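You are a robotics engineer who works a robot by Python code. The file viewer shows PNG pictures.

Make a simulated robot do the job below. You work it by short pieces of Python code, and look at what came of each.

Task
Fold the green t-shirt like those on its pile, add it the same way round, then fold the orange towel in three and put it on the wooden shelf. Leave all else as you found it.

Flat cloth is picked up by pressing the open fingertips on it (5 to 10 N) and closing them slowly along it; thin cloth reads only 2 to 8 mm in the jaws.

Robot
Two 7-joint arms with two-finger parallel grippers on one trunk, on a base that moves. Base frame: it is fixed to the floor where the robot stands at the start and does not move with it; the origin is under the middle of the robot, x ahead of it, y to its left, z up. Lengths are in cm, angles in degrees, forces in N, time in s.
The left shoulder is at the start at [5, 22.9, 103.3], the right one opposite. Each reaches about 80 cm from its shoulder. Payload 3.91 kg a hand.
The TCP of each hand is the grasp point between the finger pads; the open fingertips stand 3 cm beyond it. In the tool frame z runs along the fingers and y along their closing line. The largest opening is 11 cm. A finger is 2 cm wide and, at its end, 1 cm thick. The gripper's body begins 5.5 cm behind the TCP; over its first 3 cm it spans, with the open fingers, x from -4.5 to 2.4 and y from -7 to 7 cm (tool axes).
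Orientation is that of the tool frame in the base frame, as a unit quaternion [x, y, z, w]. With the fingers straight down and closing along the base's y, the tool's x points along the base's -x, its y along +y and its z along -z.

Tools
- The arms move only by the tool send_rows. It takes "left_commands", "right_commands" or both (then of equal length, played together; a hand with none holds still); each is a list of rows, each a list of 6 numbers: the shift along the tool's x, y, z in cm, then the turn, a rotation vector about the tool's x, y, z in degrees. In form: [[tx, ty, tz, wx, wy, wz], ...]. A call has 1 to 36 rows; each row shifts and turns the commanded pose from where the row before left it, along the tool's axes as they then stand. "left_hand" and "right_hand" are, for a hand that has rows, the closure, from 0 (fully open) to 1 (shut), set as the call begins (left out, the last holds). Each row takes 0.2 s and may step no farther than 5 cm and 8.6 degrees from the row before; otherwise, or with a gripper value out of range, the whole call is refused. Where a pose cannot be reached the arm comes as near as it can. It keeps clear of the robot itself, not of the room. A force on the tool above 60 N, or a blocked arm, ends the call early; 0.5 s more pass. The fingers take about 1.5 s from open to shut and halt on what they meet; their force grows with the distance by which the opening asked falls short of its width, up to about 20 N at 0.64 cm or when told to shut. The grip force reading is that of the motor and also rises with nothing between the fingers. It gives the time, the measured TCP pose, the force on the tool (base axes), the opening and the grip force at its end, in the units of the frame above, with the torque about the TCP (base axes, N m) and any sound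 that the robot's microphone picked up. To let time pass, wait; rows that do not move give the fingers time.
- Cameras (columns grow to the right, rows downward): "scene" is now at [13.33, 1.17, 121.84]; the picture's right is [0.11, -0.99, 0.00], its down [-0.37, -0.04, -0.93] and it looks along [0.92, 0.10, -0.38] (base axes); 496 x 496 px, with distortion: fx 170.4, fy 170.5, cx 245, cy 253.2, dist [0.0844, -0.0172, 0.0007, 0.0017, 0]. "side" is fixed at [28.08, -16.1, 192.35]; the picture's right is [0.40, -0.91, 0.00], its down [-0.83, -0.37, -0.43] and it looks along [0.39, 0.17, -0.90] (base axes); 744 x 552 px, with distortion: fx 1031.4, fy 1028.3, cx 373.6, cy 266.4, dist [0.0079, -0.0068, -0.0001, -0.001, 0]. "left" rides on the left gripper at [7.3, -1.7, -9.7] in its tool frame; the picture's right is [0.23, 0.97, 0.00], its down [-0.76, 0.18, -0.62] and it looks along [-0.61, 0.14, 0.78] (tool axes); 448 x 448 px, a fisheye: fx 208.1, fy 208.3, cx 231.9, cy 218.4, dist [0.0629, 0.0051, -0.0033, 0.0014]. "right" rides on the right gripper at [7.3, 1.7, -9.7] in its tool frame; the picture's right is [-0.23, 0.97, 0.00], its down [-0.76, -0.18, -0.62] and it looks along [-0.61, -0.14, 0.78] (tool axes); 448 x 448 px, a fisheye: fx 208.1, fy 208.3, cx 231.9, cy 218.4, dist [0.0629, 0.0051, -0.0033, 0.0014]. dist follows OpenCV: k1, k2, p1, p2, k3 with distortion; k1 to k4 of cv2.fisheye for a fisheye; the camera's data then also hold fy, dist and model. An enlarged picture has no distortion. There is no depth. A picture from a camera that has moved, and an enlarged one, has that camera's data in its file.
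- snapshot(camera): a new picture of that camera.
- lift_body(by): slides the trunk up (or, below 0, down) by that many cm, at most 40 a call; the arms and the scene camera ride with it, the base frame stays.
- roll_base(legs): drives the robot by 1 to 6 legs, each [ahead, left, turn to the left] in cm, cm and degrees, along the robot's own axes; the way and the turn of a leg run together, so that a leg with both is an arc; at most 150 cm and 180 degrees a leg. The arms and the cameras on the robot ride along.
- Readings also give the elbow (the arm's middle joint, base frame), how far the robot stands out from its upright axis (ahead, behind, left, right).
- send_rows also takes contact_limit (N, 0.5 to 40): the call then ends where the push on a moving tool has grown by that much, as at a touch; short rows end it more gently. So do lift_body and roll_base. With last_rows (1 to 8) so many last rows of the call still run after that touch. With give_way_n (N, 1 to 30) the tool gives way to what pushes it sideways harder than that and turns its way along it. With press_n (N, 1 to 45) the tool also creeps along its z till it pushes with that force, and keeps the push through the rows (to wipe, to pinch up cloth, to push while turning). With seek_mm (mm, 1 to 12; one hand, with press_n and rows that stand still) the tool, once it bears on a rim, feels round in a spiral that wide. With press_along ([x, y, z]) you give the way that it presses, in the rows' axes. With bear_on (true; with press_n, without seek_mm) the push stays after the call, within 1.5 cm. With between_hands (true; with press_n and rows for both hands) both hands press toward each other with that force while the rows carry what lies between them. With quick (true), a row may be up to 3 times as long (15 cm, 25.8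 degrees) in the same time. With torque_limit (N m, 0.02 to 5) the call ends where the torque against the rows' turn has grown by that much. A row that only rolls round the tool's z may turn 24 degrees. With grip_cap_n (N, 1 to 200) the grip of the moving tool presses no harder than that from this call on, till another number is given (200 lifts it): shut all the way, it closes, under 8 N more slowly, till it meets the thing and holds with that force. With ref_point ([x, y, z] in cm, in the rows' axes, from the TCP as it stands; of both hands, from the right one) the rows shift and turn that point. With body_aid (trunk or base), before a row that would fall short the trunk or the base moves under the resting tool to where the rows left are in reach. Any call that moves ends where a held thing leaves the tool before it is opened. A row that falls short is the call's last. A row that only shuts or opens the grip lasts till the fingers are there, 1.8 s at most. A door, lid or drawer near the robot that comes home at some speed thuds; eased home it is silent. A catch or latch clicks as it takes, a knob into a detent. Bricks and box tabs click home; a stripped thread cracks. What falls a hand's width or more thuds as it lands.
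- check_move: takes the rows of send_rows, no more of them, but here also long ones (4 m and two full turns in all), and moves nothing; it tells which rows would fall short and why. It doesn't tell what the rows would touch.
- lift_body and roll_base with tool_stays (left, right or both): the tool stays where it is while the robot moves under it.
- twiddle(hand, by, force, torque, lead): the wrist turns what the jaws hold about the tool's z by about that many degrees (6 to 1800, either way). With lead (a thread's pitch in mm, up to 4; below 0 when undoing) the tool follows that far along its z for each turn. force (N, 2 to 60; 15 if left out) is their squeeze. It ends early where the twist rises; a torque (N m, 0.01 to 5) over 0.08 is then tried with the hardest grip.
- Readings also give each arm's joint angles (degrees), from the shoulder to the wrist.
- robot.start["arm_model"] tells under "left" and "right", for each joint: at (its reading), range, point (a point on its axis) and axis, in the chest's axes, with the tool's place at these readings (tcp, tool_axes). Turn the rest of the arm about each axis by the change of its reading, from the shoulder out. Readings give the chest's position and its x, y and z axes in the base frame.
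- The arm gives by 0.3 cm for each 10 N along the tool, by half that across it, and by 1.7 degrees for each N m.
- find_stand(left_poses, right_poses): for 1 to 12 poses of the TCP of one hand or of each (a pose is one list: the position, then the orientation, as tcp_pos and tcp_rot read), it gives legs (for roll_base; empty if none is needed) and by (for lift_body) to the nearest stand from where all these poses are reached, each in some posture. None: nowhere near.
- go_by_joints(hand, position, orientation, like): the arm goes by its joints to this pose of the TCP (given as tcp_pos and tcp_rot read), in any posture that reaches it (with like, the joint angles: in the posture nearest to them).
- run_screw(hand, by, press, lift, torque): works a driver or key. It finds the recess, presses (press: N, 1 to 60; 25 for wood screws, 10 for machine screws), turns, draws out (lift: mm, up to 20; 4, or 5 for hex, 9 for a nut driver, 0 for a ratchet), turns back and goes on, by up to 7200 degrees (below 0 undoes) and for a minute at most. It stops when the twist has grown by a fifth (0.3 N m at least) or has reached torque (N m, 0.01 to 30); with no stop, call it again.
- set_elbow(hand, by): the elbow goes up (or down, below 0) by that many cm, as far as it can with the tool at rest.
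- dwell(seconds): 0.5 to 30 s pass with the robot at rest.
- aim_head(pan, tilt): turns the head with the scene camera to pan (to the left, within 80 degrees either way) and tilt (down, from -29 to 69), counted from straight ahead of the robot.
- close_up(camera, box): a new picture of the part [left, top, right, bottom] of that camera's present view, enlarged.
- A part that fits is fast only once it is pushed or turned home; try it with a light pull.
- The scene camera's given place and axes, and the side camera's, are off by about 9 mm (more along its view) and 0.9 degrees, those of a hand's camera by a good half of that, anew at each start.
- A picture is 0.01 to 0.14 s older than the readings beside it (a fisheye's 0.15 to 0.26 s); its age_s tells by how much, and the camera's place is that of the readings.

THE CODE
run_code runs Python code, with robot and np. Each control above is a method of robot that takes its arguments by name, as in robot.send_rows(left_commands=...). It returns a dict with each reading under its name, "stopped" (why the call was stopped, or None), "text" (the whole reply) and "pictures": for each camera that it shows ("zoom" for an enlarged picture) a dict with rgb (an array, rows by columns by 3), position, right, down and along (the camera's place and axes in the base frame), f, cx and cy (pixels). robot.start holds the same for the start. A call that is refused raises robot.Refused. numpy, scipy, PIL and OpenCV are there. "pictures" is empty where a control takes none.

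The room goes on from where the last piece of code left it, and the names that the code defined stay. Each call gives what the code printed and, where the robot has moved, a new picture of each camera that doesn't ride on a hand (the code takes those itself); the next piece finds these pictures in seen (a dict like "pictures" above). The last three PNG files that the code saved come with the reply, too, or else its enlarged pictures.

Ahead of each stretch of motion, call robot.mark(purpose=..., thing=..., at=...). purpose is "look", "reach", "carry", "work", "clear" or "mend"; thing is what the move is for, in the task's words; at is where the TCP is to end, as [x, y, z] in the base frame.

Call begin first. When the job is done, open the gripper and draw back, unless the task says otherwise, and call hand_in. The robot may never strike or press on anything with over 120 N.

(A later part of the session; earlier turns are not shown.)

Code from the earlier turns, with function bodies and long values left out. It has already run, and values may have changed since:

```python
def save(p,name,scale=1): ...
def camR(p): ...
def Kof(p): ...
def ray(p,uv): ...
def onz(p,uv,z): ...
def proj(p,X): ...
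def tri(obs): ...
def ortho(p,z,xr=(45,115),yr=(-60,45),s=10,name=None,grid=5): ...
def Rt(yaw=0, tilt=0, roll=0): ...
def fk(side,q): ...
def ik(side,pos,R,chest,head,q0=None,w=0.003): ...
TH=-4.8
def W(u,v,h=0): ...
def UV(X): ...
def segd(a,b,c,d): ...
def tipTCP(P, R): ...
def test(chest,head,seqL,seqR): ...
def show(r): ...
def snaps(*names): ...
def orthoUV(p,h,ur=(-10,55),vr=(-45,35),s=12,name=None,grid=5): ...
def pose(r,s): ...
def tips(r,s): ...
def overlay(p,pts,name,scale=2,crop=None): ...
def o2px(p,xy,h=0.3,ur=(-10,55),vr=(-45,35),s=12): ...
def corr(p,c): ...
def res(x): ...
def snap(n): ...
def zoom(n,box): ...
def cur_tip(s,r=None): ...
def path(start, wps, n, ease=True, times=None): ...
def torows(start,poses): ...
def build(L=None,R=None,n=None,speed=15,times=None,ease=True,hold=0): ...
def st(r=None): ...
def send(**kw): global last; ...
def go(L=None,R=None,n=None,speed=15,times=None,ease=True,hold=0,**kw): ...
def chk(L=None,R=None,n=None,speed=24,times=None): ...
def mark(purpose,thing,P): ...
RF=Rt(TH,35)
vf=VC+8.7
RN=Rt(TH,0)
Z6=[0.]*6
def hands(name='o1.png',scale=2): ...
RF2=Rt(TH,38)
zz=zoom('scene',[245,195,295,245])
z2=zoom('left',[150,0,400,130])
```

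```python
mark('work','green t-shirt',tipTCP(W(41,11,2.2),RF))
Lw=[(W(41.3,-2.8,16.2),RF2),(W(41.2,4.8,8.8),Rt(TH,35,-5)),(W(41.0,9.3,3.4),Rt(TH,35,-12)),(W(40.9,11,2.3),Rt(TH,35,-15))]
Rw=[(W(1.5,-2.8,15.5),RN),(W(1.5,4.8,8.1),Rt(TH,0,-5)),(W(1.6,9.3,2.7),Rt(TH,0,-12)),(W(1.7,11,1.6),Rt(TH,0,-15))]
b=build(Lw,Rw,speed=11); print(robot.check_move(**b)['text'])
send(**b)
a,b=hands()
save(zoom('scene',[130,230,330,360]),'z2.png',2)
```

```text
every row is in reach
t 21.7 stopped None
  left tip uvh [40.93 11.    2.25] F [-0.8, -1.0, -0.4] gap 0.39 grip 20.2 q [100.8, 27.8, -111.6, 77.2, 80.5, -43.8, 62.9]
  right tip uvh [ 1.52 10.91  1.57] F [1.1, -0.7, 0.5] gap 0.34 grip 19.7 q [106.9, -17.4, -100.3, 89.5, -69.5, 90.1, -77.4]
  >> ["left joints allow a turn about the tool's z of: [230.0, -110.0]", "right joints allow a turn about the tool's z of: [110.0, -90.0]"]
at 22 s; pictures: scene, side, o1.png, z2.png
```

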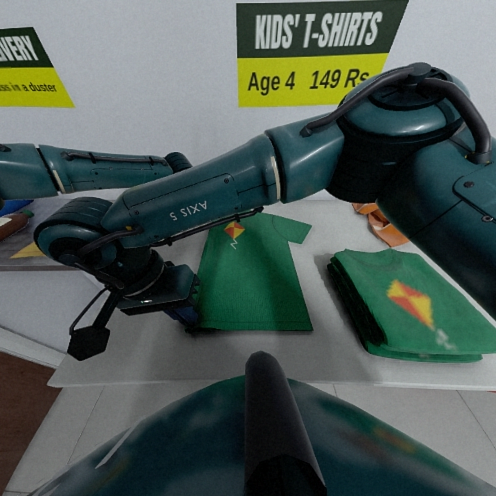

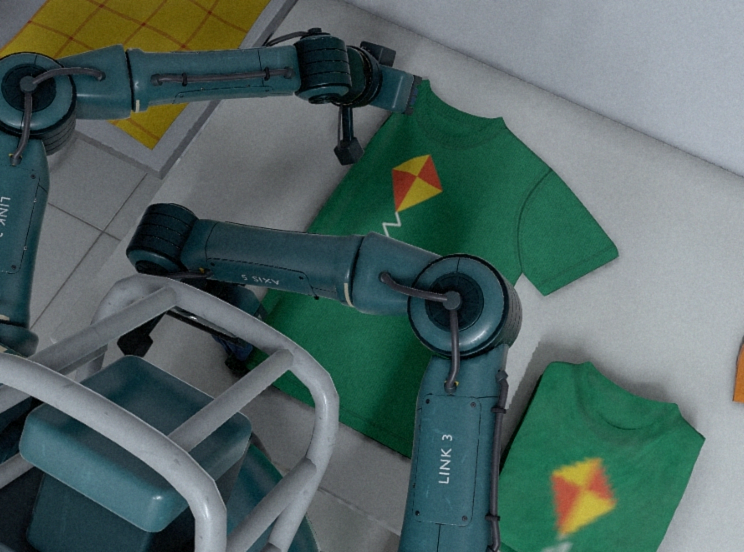

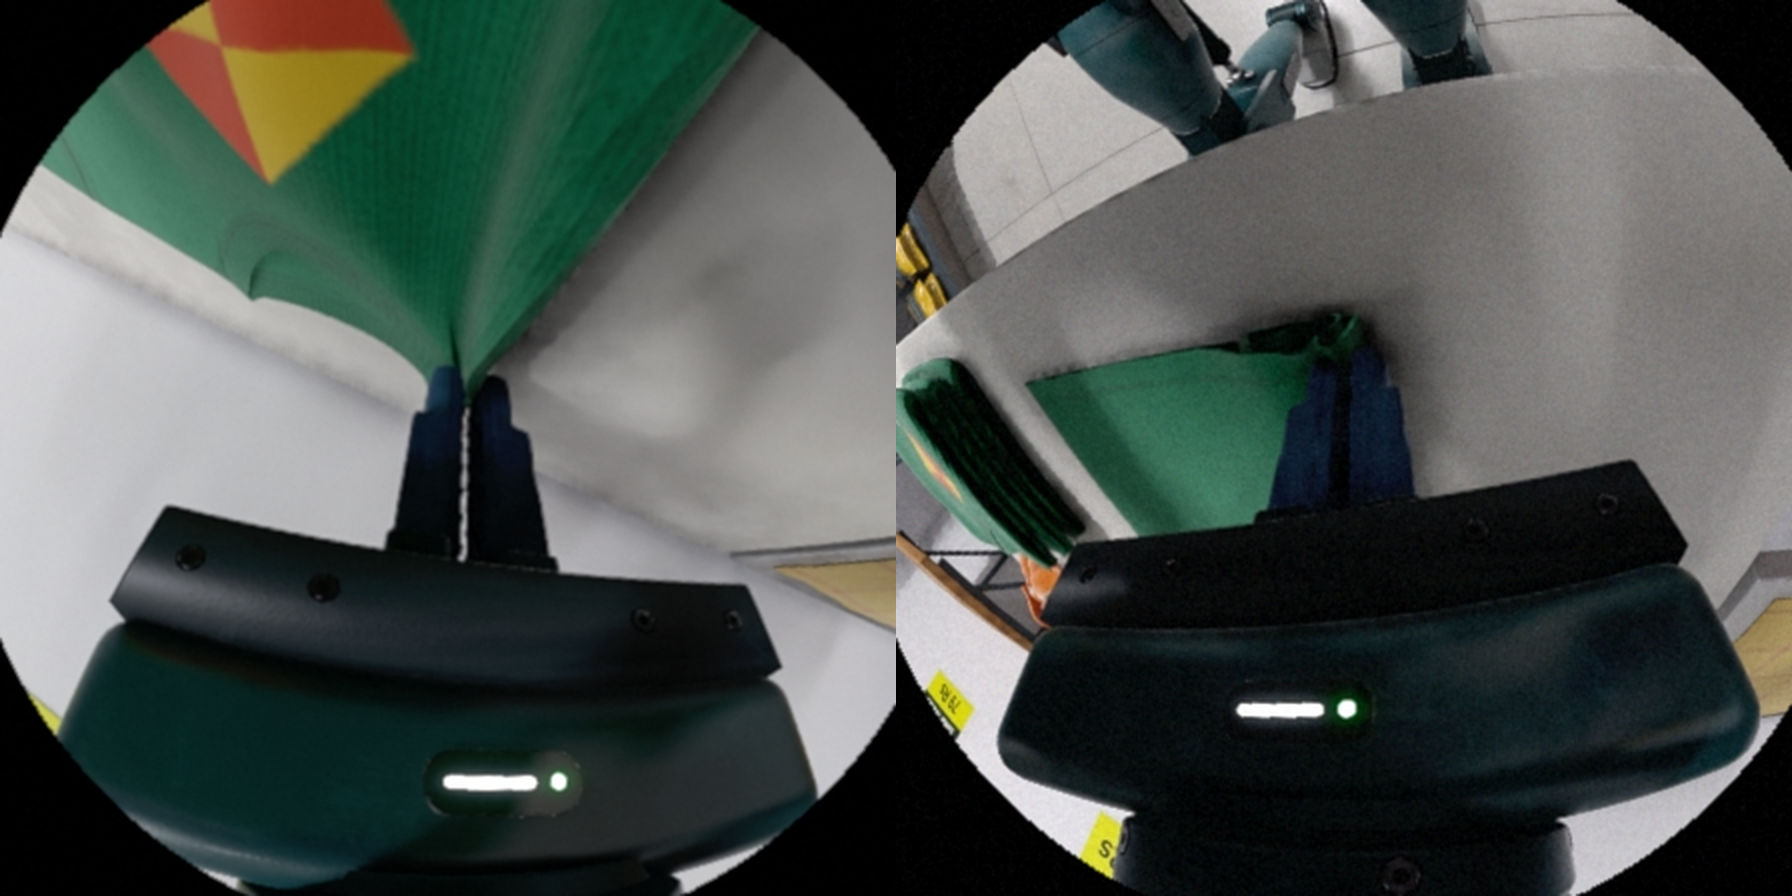

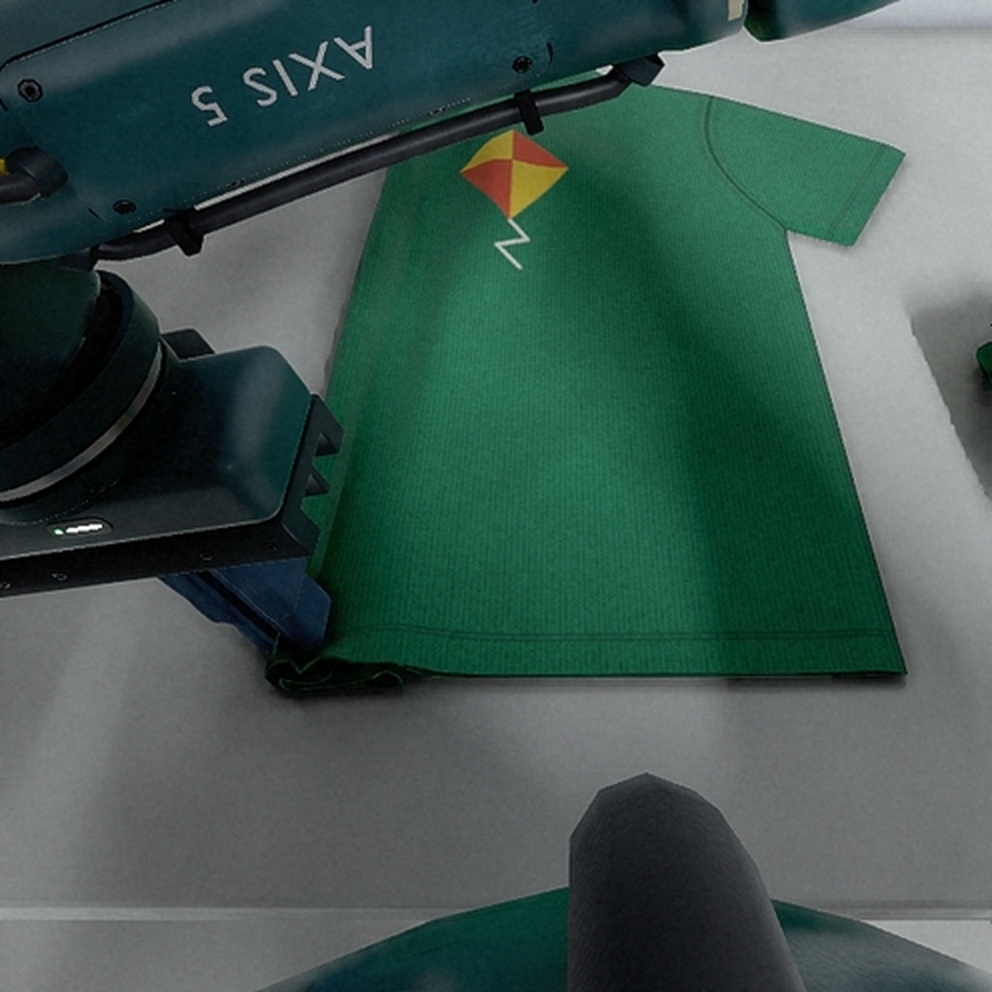

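```python
ZT=81.7   # table by touch (cloth top about 82.1)
d=snap('side'); orthoUV(d,0.4,ur=(-8,50),vr=(-30,20),s=16,name='o1.png')
s_=snap('scene'); orthoUV(s_,0.4,ur=(-8,50),vr=(-30,20),s=16,name='o2.png')
```

```text
at 22 s; pictures: o1.png, o2.png
```

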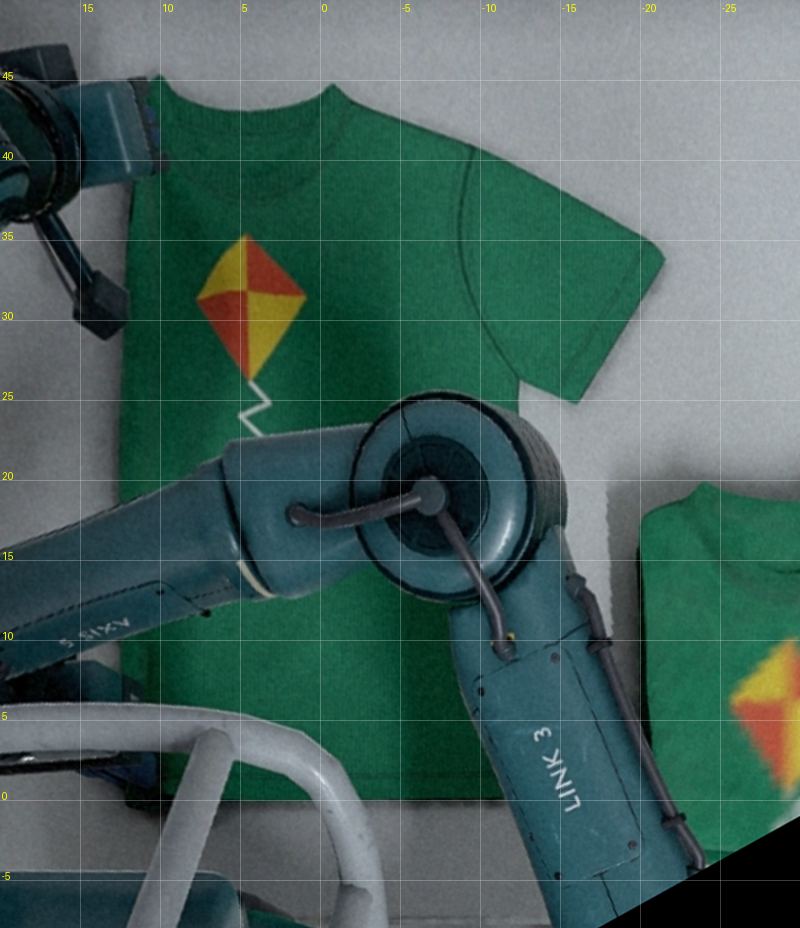

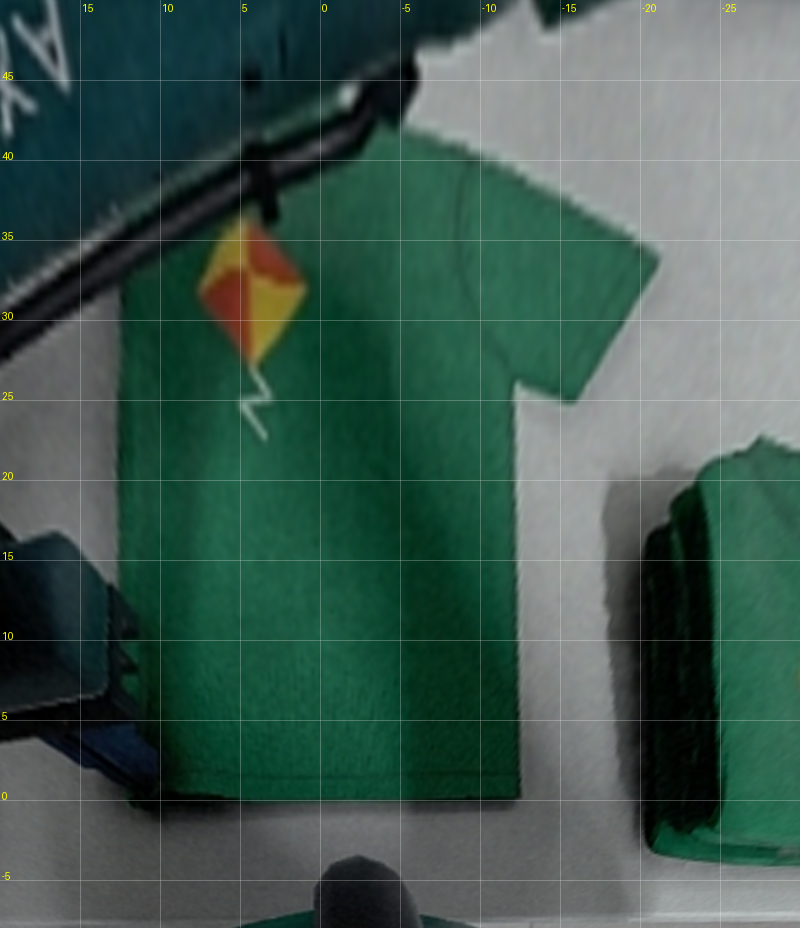

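```python
mark('clear','green t-shirt',tipTCP(W(40.9,12,5),RF))
go(L=[(W(40.9,11.3,2.2),Rt(TH,35,-15)),(W(40.3,12,4.6),Rt(TH,35,-12))],R=[(W(1.6,11.3,1.6),Rt(TH,0,-15)),(W(1.7,12,4.0),Rt(TH,0,-12))],n=5,times=[3,5],ease=False,left_hand=0.58,right_hand=0.58)
mark('reach','green t-shirt',tipTCP(W(40.5,-4.9,0.9),RF))
go(L=[(W(40.3,4,5.8),RF),(W(40.5,-4.9,2.6),RF)],R=[(W(1.9,4,5.2),RN),(W(2.1,-5.1,2.0),RN)],speed=20)
a,b=hands()
d=snap('side'); orthoUV(d,0.4,ur=(-8,50),vr=(-30,20),s=16,name='o2.png')
```

```text
t 23.3 stopped None
  left tip uvh [40.35 12.    4.59] F [0.6, -1.0, -0.8] gap 4.59 grip 0.1 q [104.9, 28.6, -112.4, 79.3, 81.9, -47.6, 61.9]
  right tip uvh [ 1.68 12.03  3.99] F [-0.3, -0.4, 0.1] gap 4.65 grip 0.1 q [108.9, -16.4, -96.6, 89.3, -68.8, 90.5, -77.6]
  >> ["left joints allow a turn about the tool's z of: [230.0, -110.0]", "right joints allow a turn about the tool's z of: [120.0, -90.0]"]
t 24.9 stopped None
  left tip uvh [40.4  -4.87  2.55] F [0.5, -0.7, -0.2] gap 4.59 grip 0.0 q [100.4, -5.1, -113.1, 53.5, 80.6, -59.5, 66.2]
  right tip uvh [ 2.05 -5.14  1.93] F [0.1, -0.1, 0.1] gap 4.65 grip 0.1 q [106.4, 24.9, -99.4, 129.4, -79.7, 78.5, -78.1]
  >> ["left joints allow a turn about the tool's z of: [230.0, -110.0]", "right joints allow a turn about the tool's z of: [310.0, -90.0]"]
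at 25 s; pictures: scene, side, o1.png, o2.png
```

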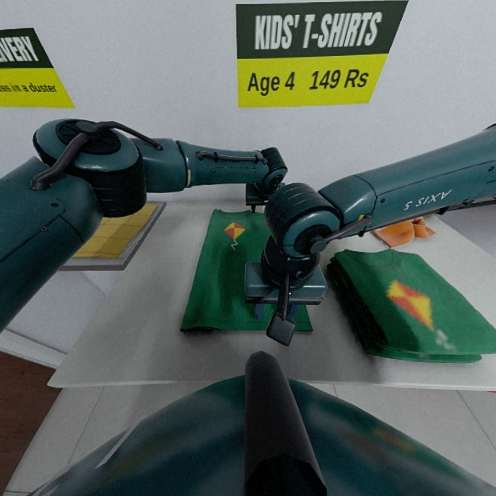

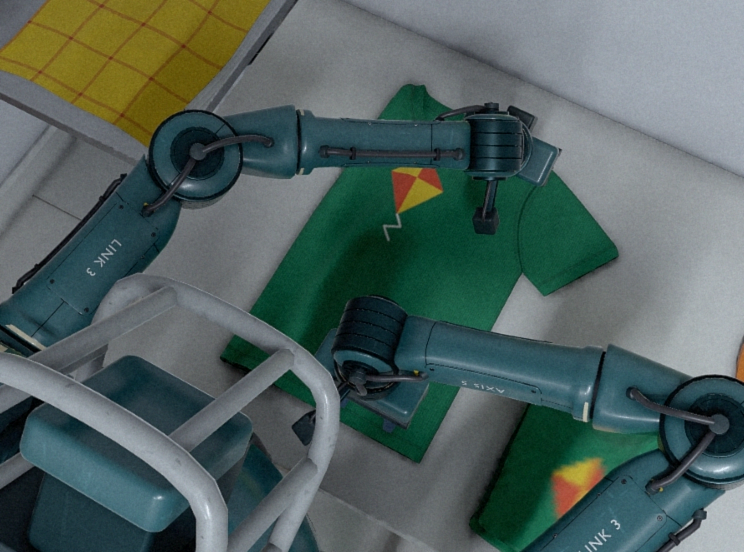

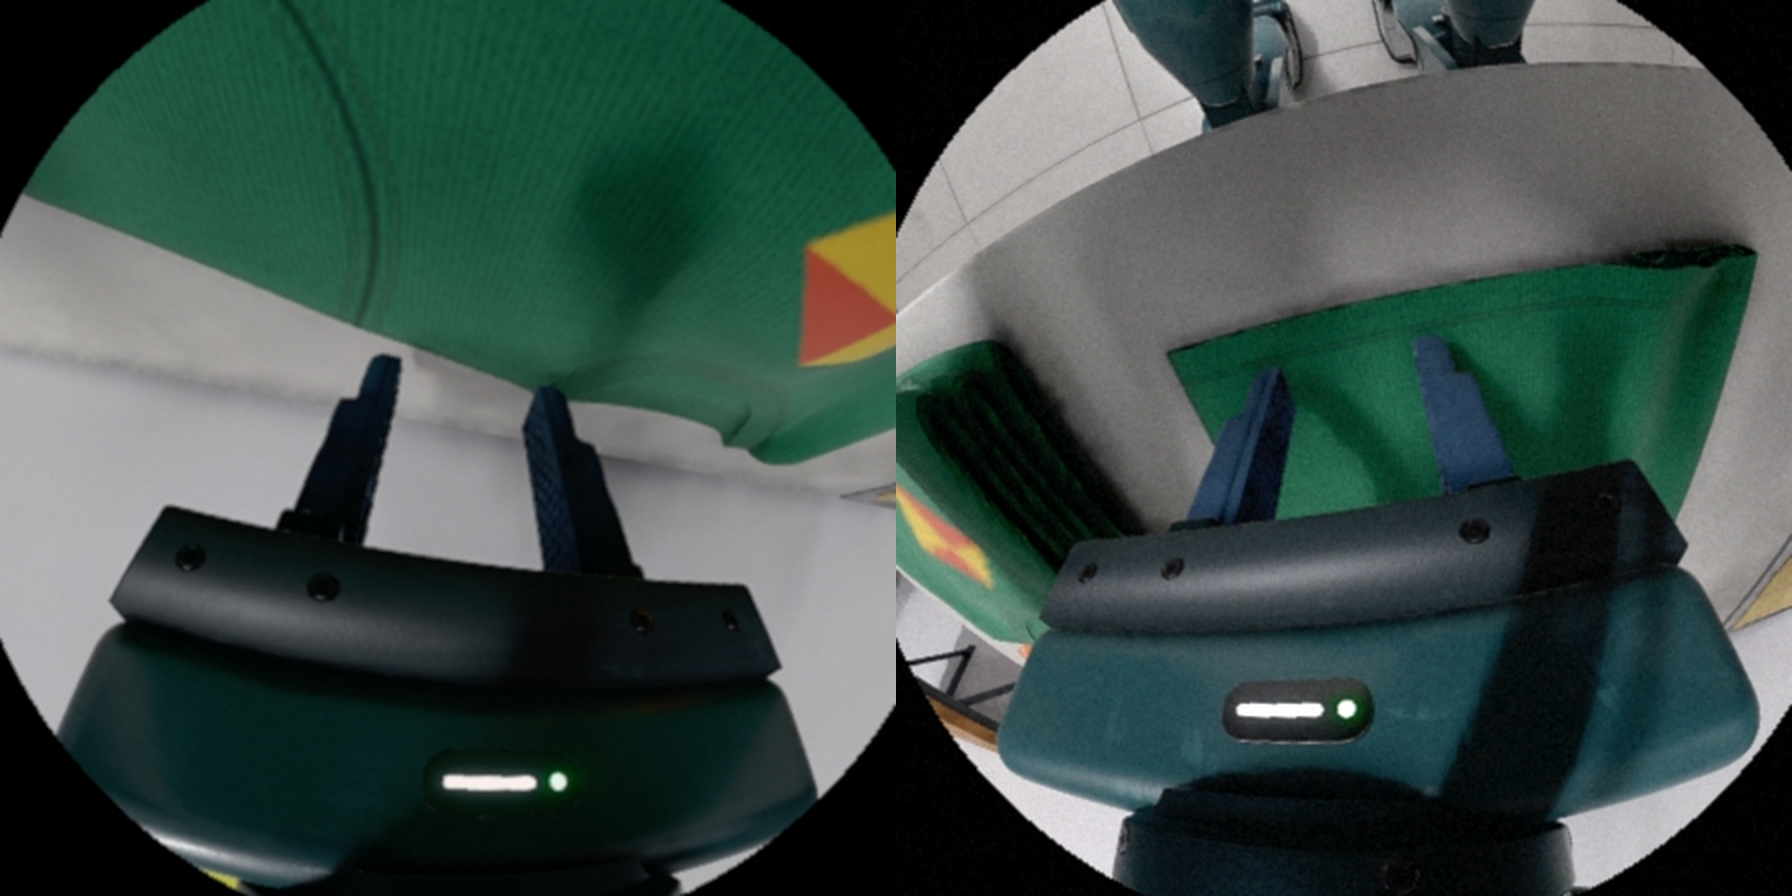

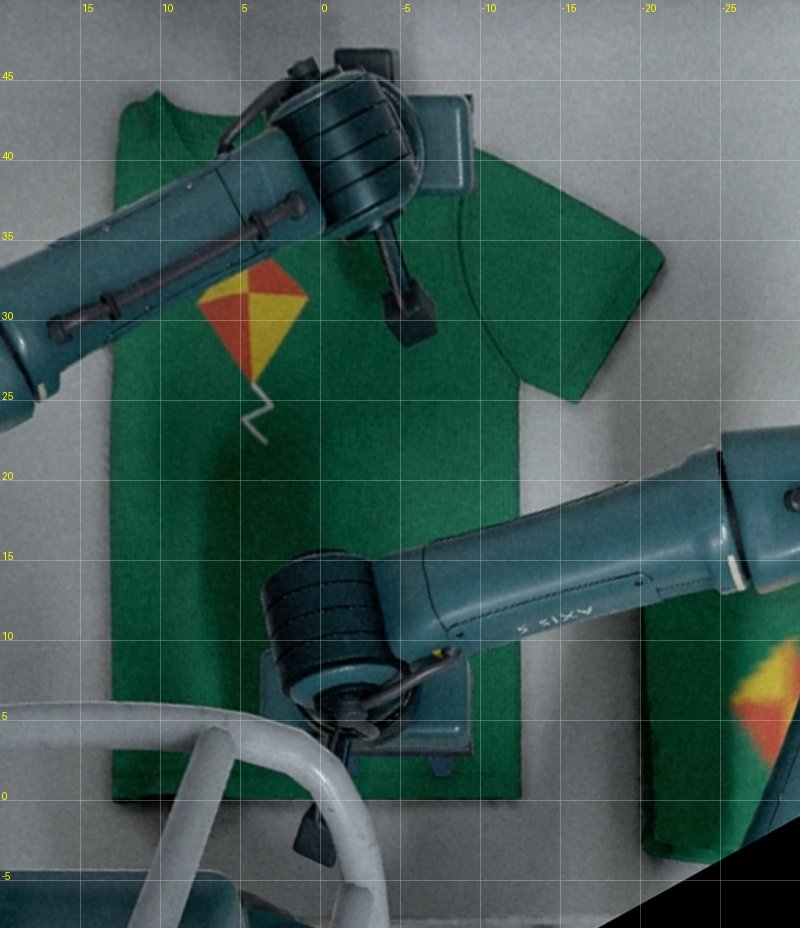

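```python
go(L=[(W(40.3,-4.5,0.95),RF)],R=[(W(2.1,-4.6,0.33),RN)],n=4,contact_limit=5)
send(left_commands=[Z6]*3,right_commands=[Z6]*3,press_n=7)
rw=[[0,0.2,0,0,0,0]]*9
send(left_commands=rw,right_commands=rw,press_n=7,left_hand=1,right_hand=1,grip_cap_n=7)
a,b=hands()
save(zoom('right',[180,130,260,210]),'z1.png',2)
```

```text
t 26.0 stopped None
  left tip uvh [40.32 -4.56  1.04] F [0.8, -0.9, 0.0] gap 4.59 grip 0.1 q [99.1, -4.5, -113.8, 54.6, 79.0, -58.3, 67.6]
  right tip uvh [ 2.14 -4.54  0.43] F [0.0, -0.3, 0.5] gap 4.65 grip 0.1 q [104.9, 22.7, -101.2, 128.6, -82.5, 77.6, -76.1]
  >> ["left joints allow a turn about the tool's z of: [240.0, -110.0]", "right joints allow a turn about the tool's z of: [300.0, -90.0]"]
t 26.8 stopped None
  left tip uvh [40.6  -4.55  0.96] F [-1.1, -0.2, 6.5] gap 4.59 grip 0.1 q [98.5, -4.9, -113.7, 53.3, 78.9, -58.1, 66.9]
  right tip uvh [ 2.12 -4.55  0.28] F [0.6, -1.4, 8.1] gap 4.65 grip 0.0 q [104.7, 22.7, -101.4, 128.7, -83.1, 77.5, -76.0]
  >> ["left joints allow a turn about the tool's z of: [240.0, -110.0]", "right joints allow a turn about the tool's z of: [250.0, -90.0]"]
t 29.3 stopped None
  left tip uvh [40.75 -2.72  0.9 ] F [0.2, -0.6, 7.6] gap 1.18 grip 2.0 q [98.9, -1.6, -113.5, 56.6, 78.1, -57.6, 67.1]
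  right tip uvh [ 2.17 -2.77  0.28] F [0.4, -0.8, 7.4] gap 1.43 grip 2.1 q [104.3, 19.1, -100.7, 126.2, -82.8, 77.6, -74.5]
  >> ["left joints allow a turn about the tool's z of: [240.0, -110.0]", "right joints allow a turn about the tool's z of: [300.0, -90.0]"]
at 30 s; pictures: scene, side, o1.png, z1.png
```

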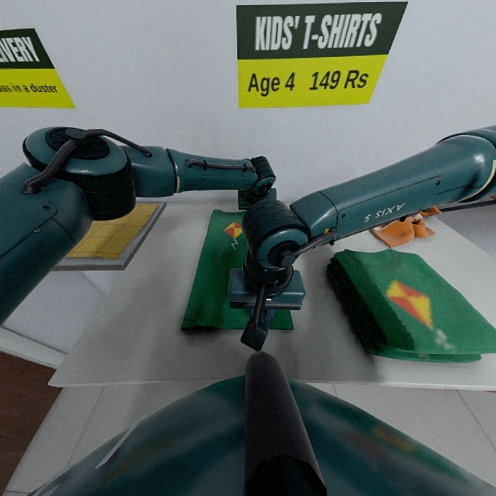

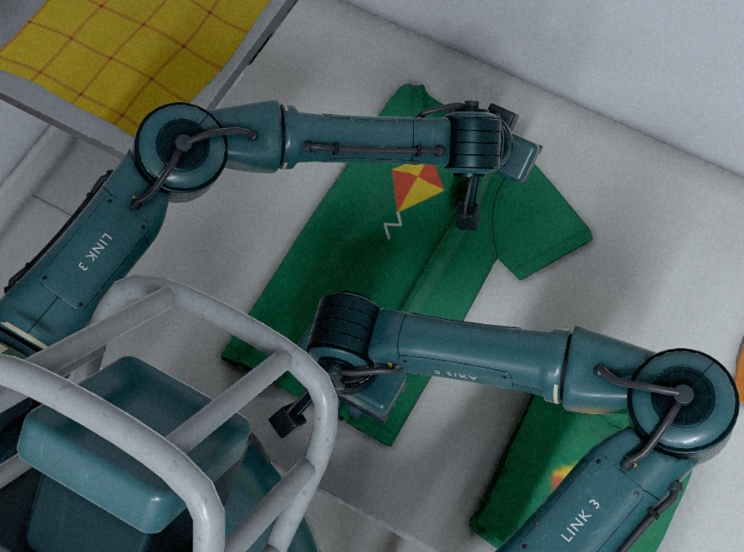

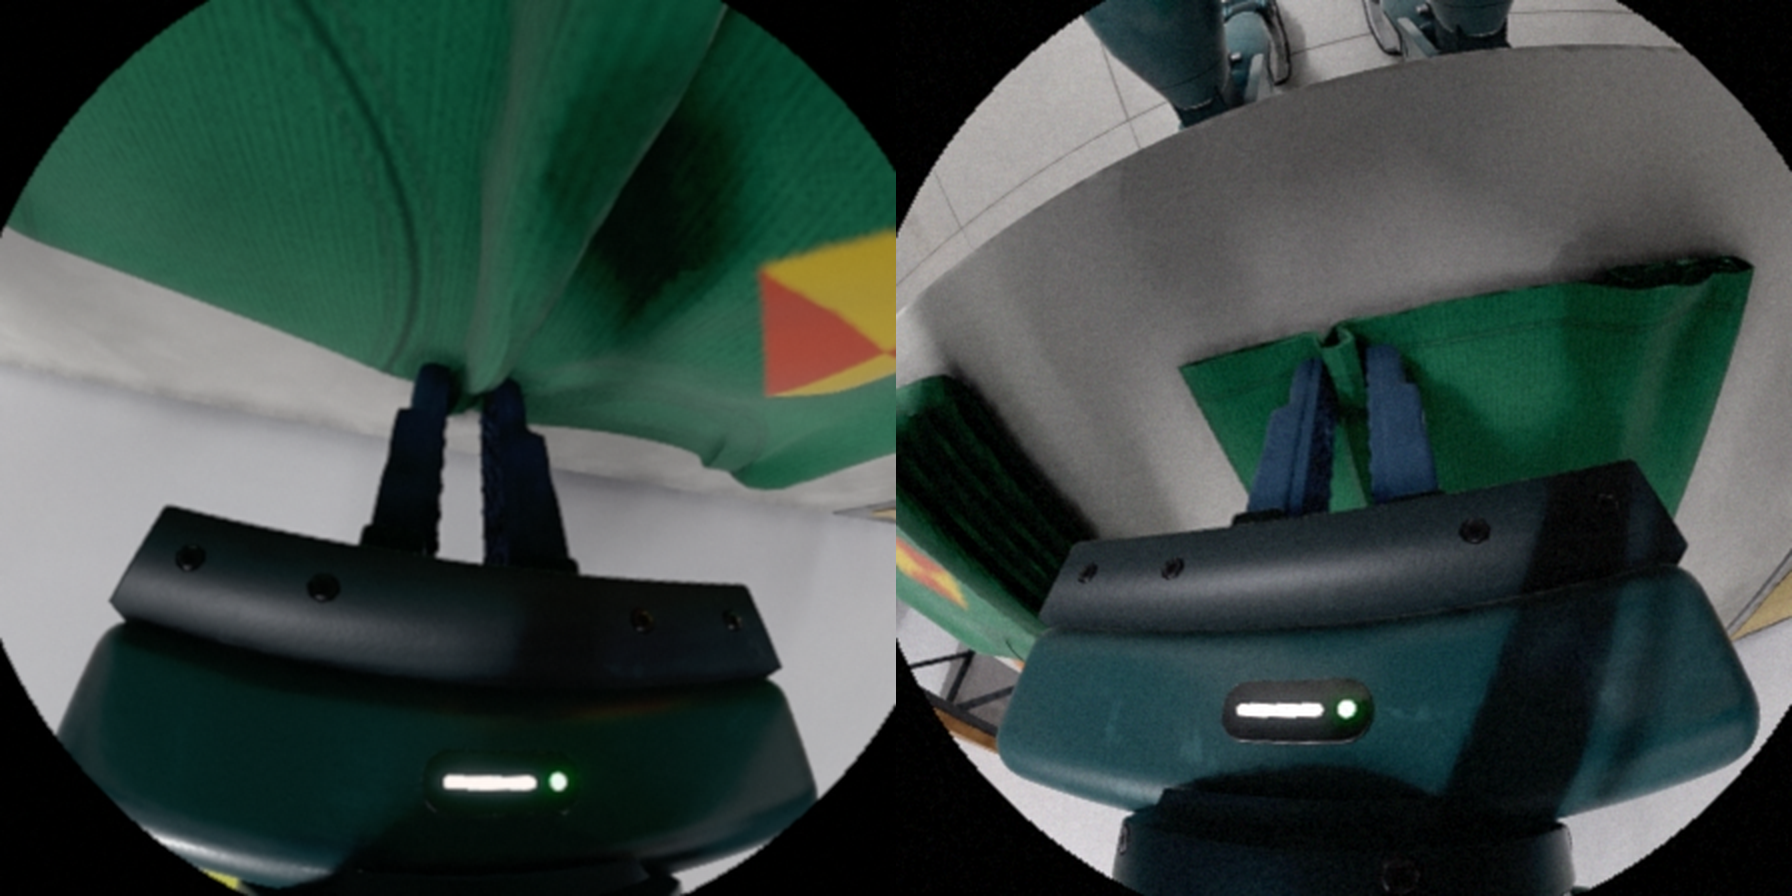

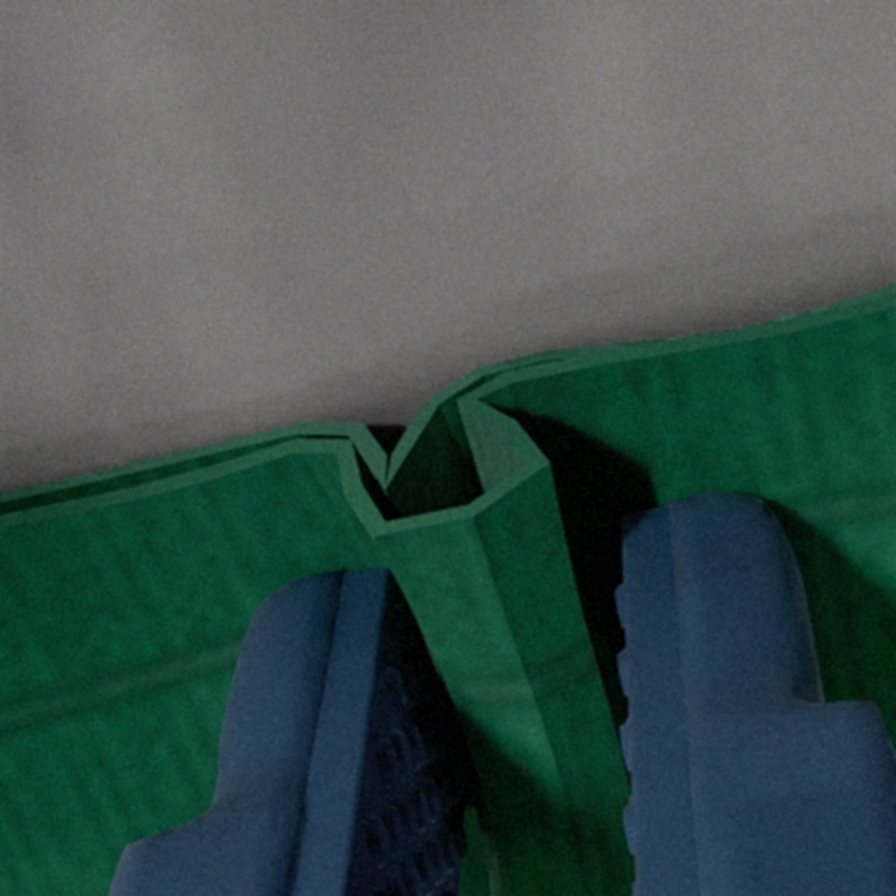

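```python
send(left_commands=[Z6]*2,right_commands=[Z6]*2,left_hand=1,right_hand=1,grip_cap_n=200)
mark('work','green t-shirt',tipTCP(W(41.2,11,18),RF))
go(L=[(W(40.9,0.8,5.8),RF)],R=[(W(1.9,0.8,5.2),RN)],speed=9)
a,b=hands()
save(zoom('right',[160,90,300,230]),'z1.png',2)
```

```text
t 30.1 stopped None
  left tip uvh [40.74 -2.74  0.92] F [0.4, -0.8, 7.8] gap 0.45 grip 6.1 q [99.0, -1.4, -113.7, 57.1, 77.6, -57.4, 67.7]
  right tip uvh [ 2.18 -2.74  0.29] F [0.7, -1.3, 7.4] gap 0.45 grip 6.6 q [104.3, 19.0, -100.7, 126.1, -82.8, 77.7, -74.8]
  >> ["left joints allow a turn about the tool's z of: [240.0, -110.0]", "right joints allow a turn about the tool's z of: [300.0, -90.0]"]
t 31.5 stopped None
  left tip uvh [40.87  0.82  5.3 ] F [0.0, -0.9, -0.3] gap 0.42 grip 4.7 q [103.4, 4.7, -110.5, 61.6, 80.4, -61.4, 63.5]
  right tip uvh [1.95 0.8  4.92] F [0.9, -0.3, -0.1] gap 0.42 grip 6.1 q [107.8, 13.0, -93.9, 119.9, -74.7, 82.0, -74.7]
  >> ["left joints allow a turn about the tool's z of: [230.0, -110.0]", "right joints allow a turn about the tool's z of: [290.0, -100.0]"]
at 32 s; pictures: scene, side, o1.png, z1.png
```

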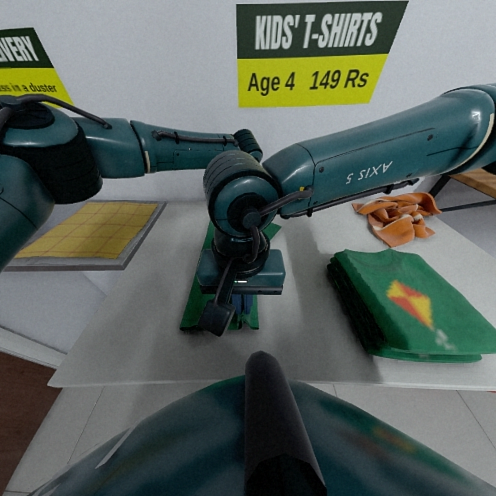

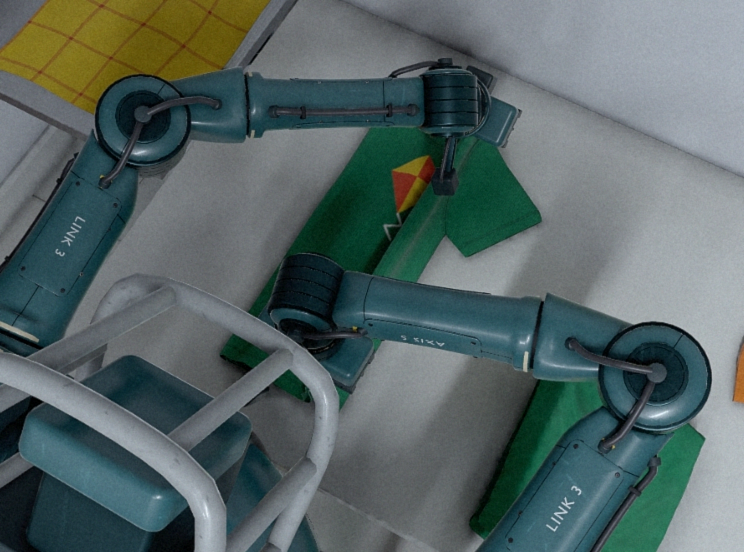

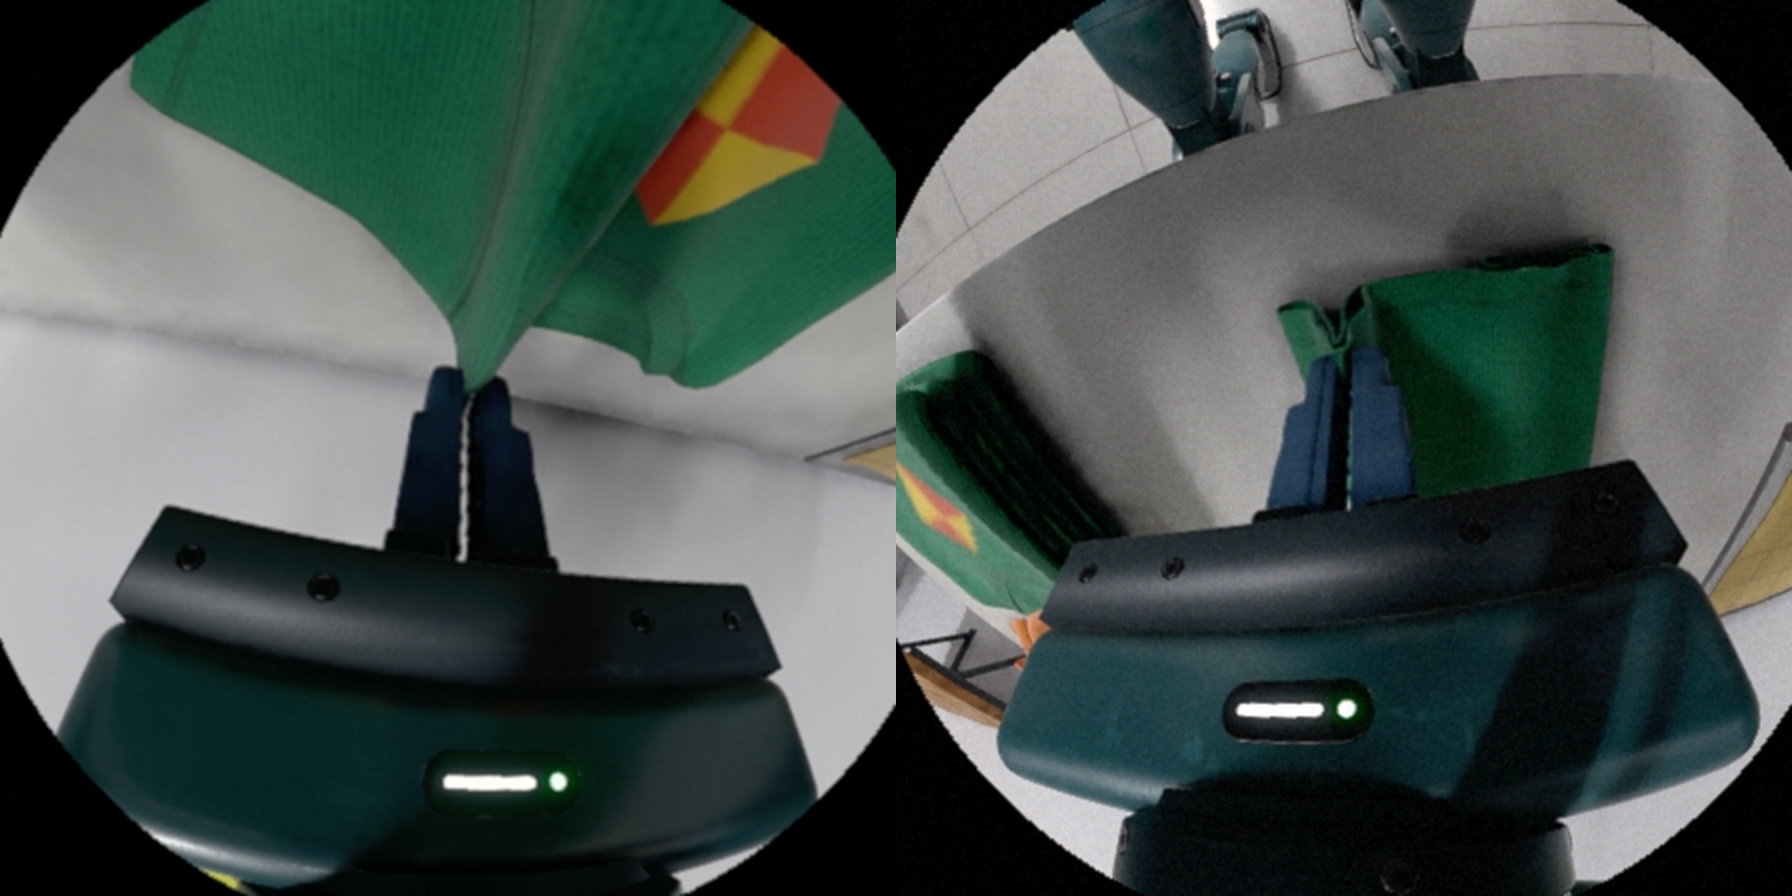

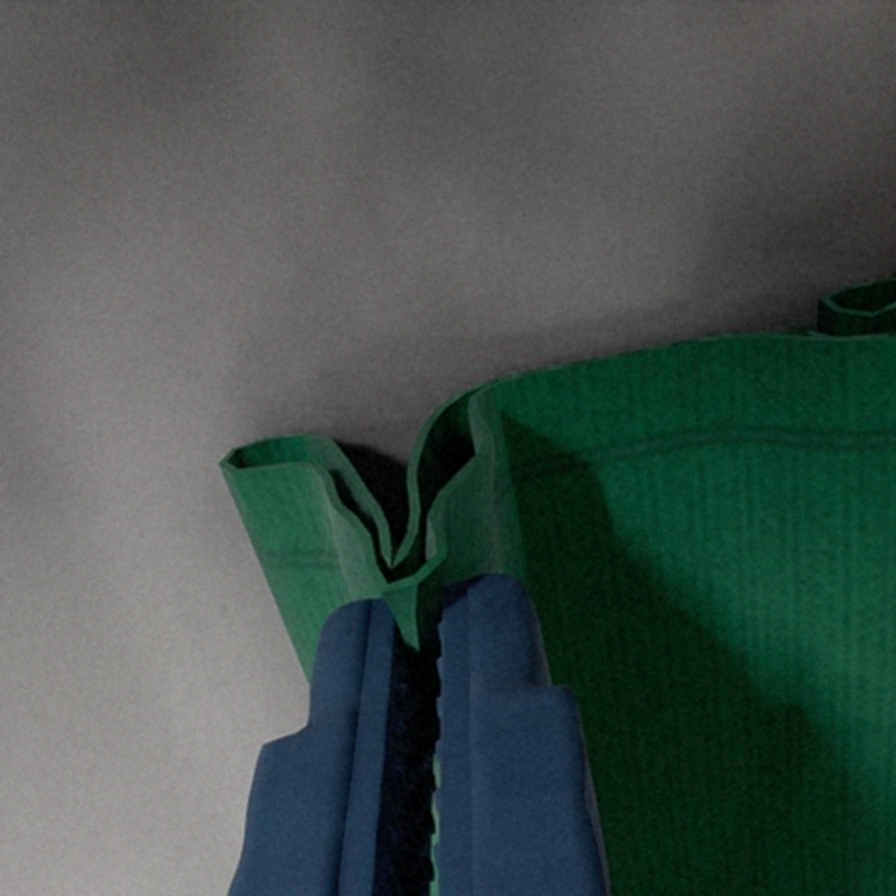

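```python
go(L=[(W(41.1,6,11.9),RF),(W(41.3,11,17.5),RF)],R=[(W(1.8,6,11.3),RN),(W(1.7,11,16.9),RN)],speed=12,left_hand=1,right_hand=1,grip_cap_n=200)
a,b=hands()
save(zoom('scene',[130,170,310,350]),'z2.png',2)
```

```text
t 33.5 stopped None
  left tip uvh [41.3  11.   17.59] F [-1.1, -0.5, -0.5] gap 0.42 grip 4.8 q [114.9, 18.6, -106.8, 65.7, 89.6, -68.1, 48.4]
  right tip uvh [ 1.67 11.   16.92] F [1.9, -0.2, -0.3] gap 0.42 grip 5.9 q [118.2, -4.7, -82.0, 93.0, -61.3, 93.2, -79.5]
  >> ["left joints allow a turn about the tool's z of: [220.0, -120.0]", "right joints allow a turn about the tool's z of: [210.0, -100.0]"]
at 35 s; pictures: scene, side, o1.png, z2.png
```

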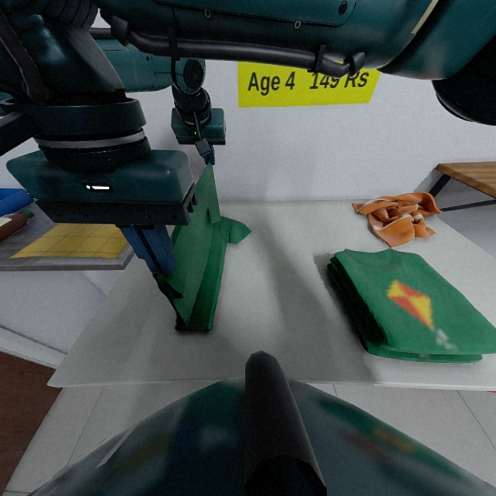

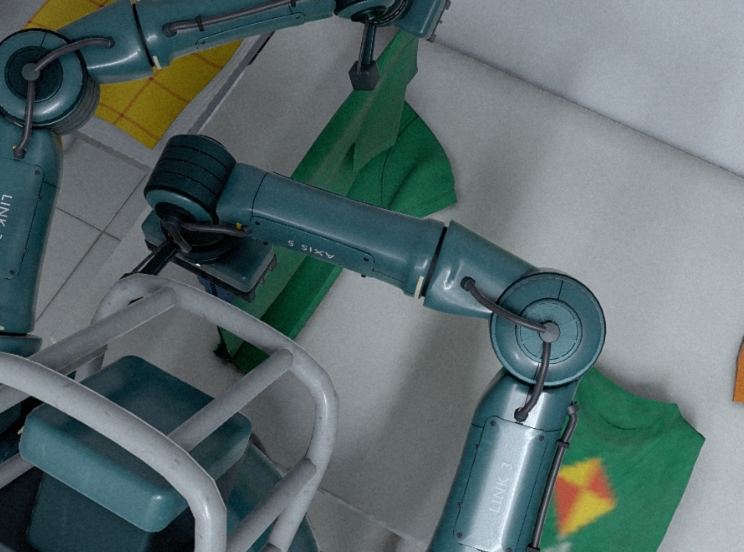

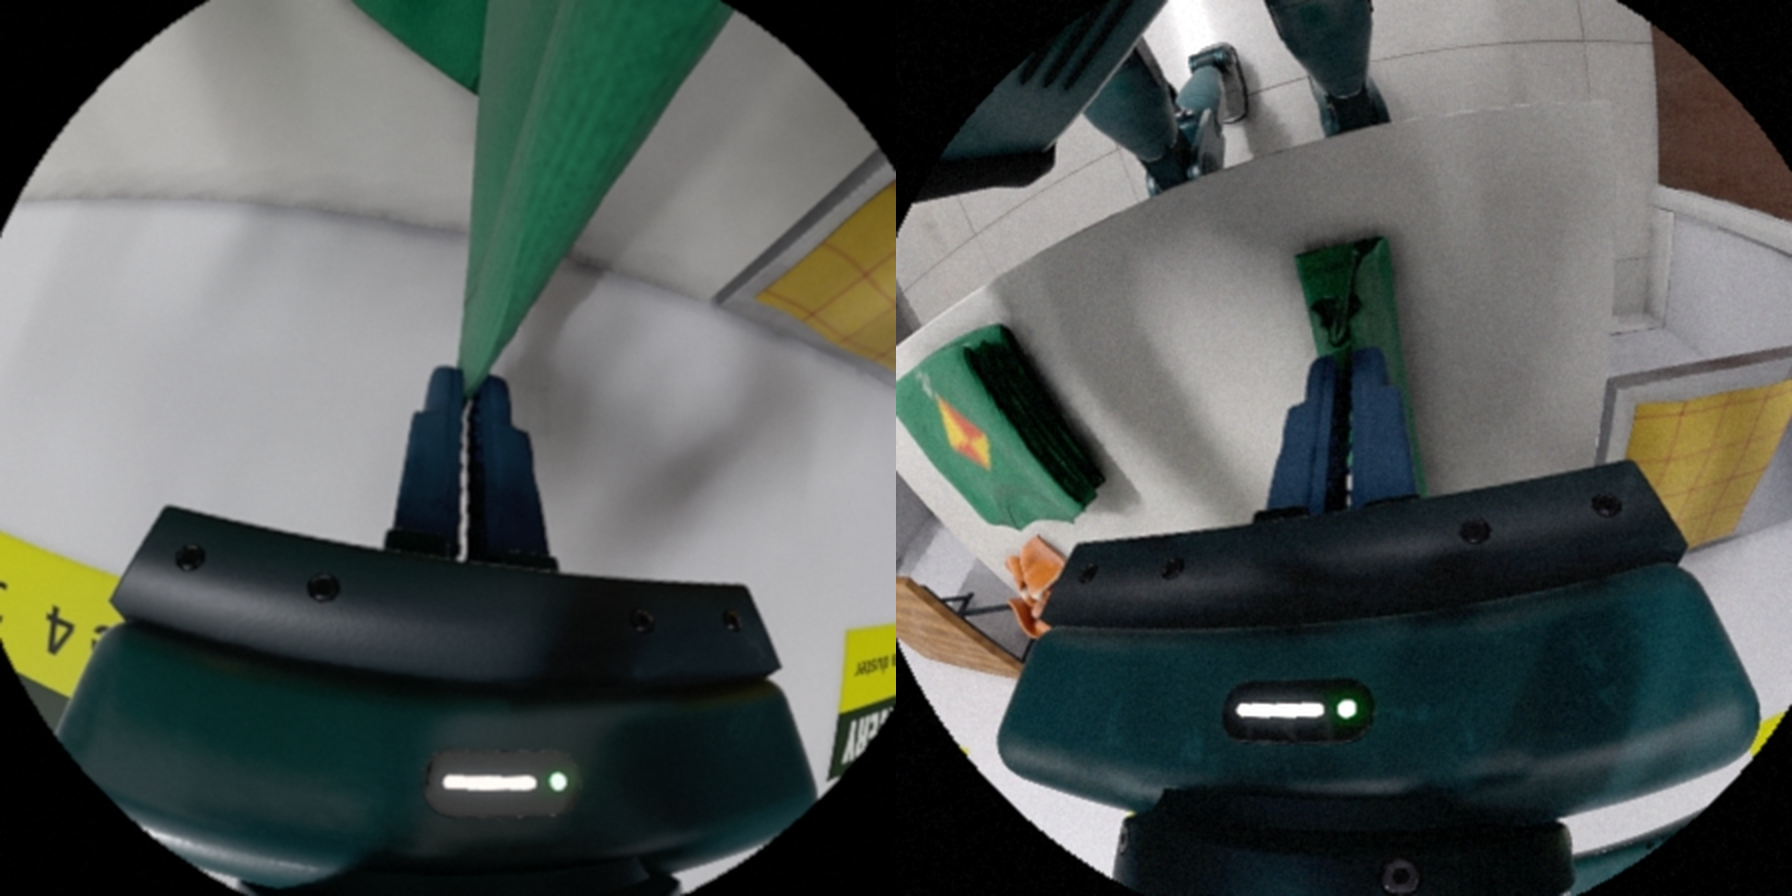

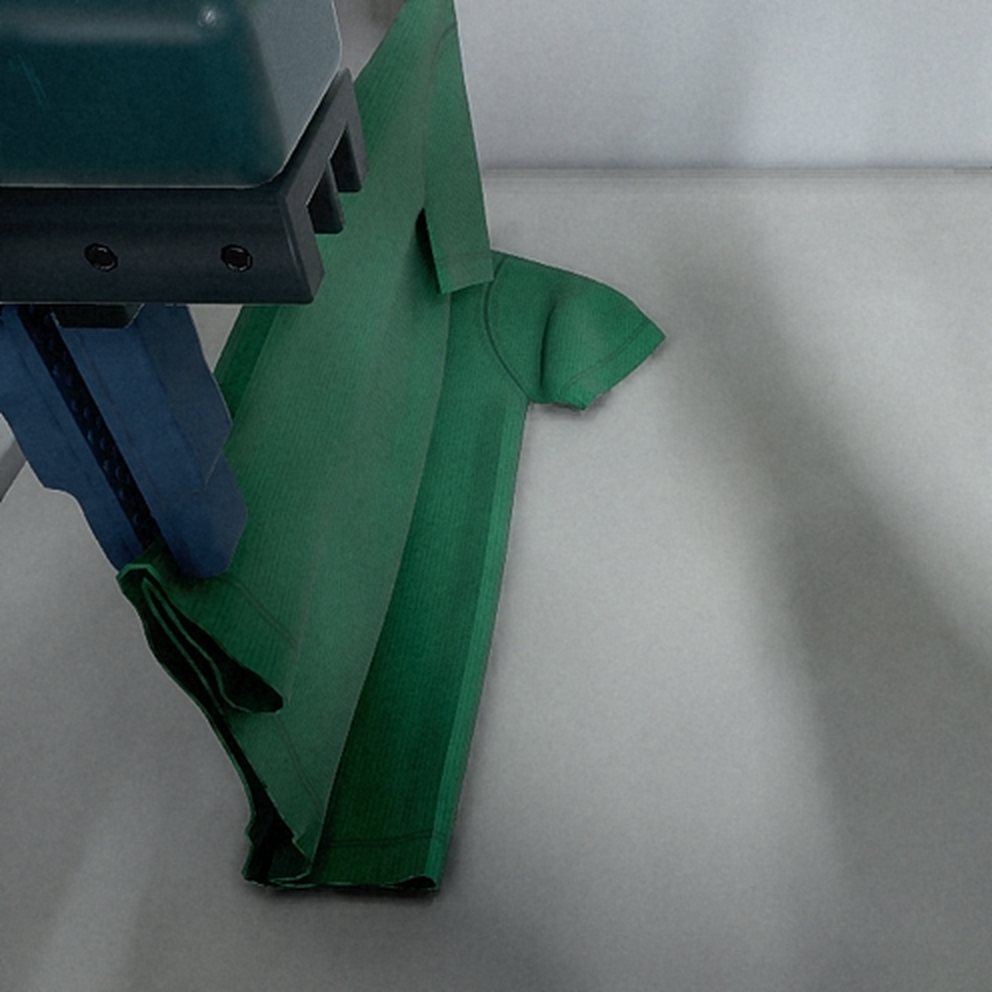

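```python
zs=zoom('scene',[190,180,260,250]); zd=zoom('side',[320,20,500,230])
save(zs,'z1.png',2); save(zd,'z2.png',1.3)
```

```text
at 35 s; pictures: z1.png, z2.png
```

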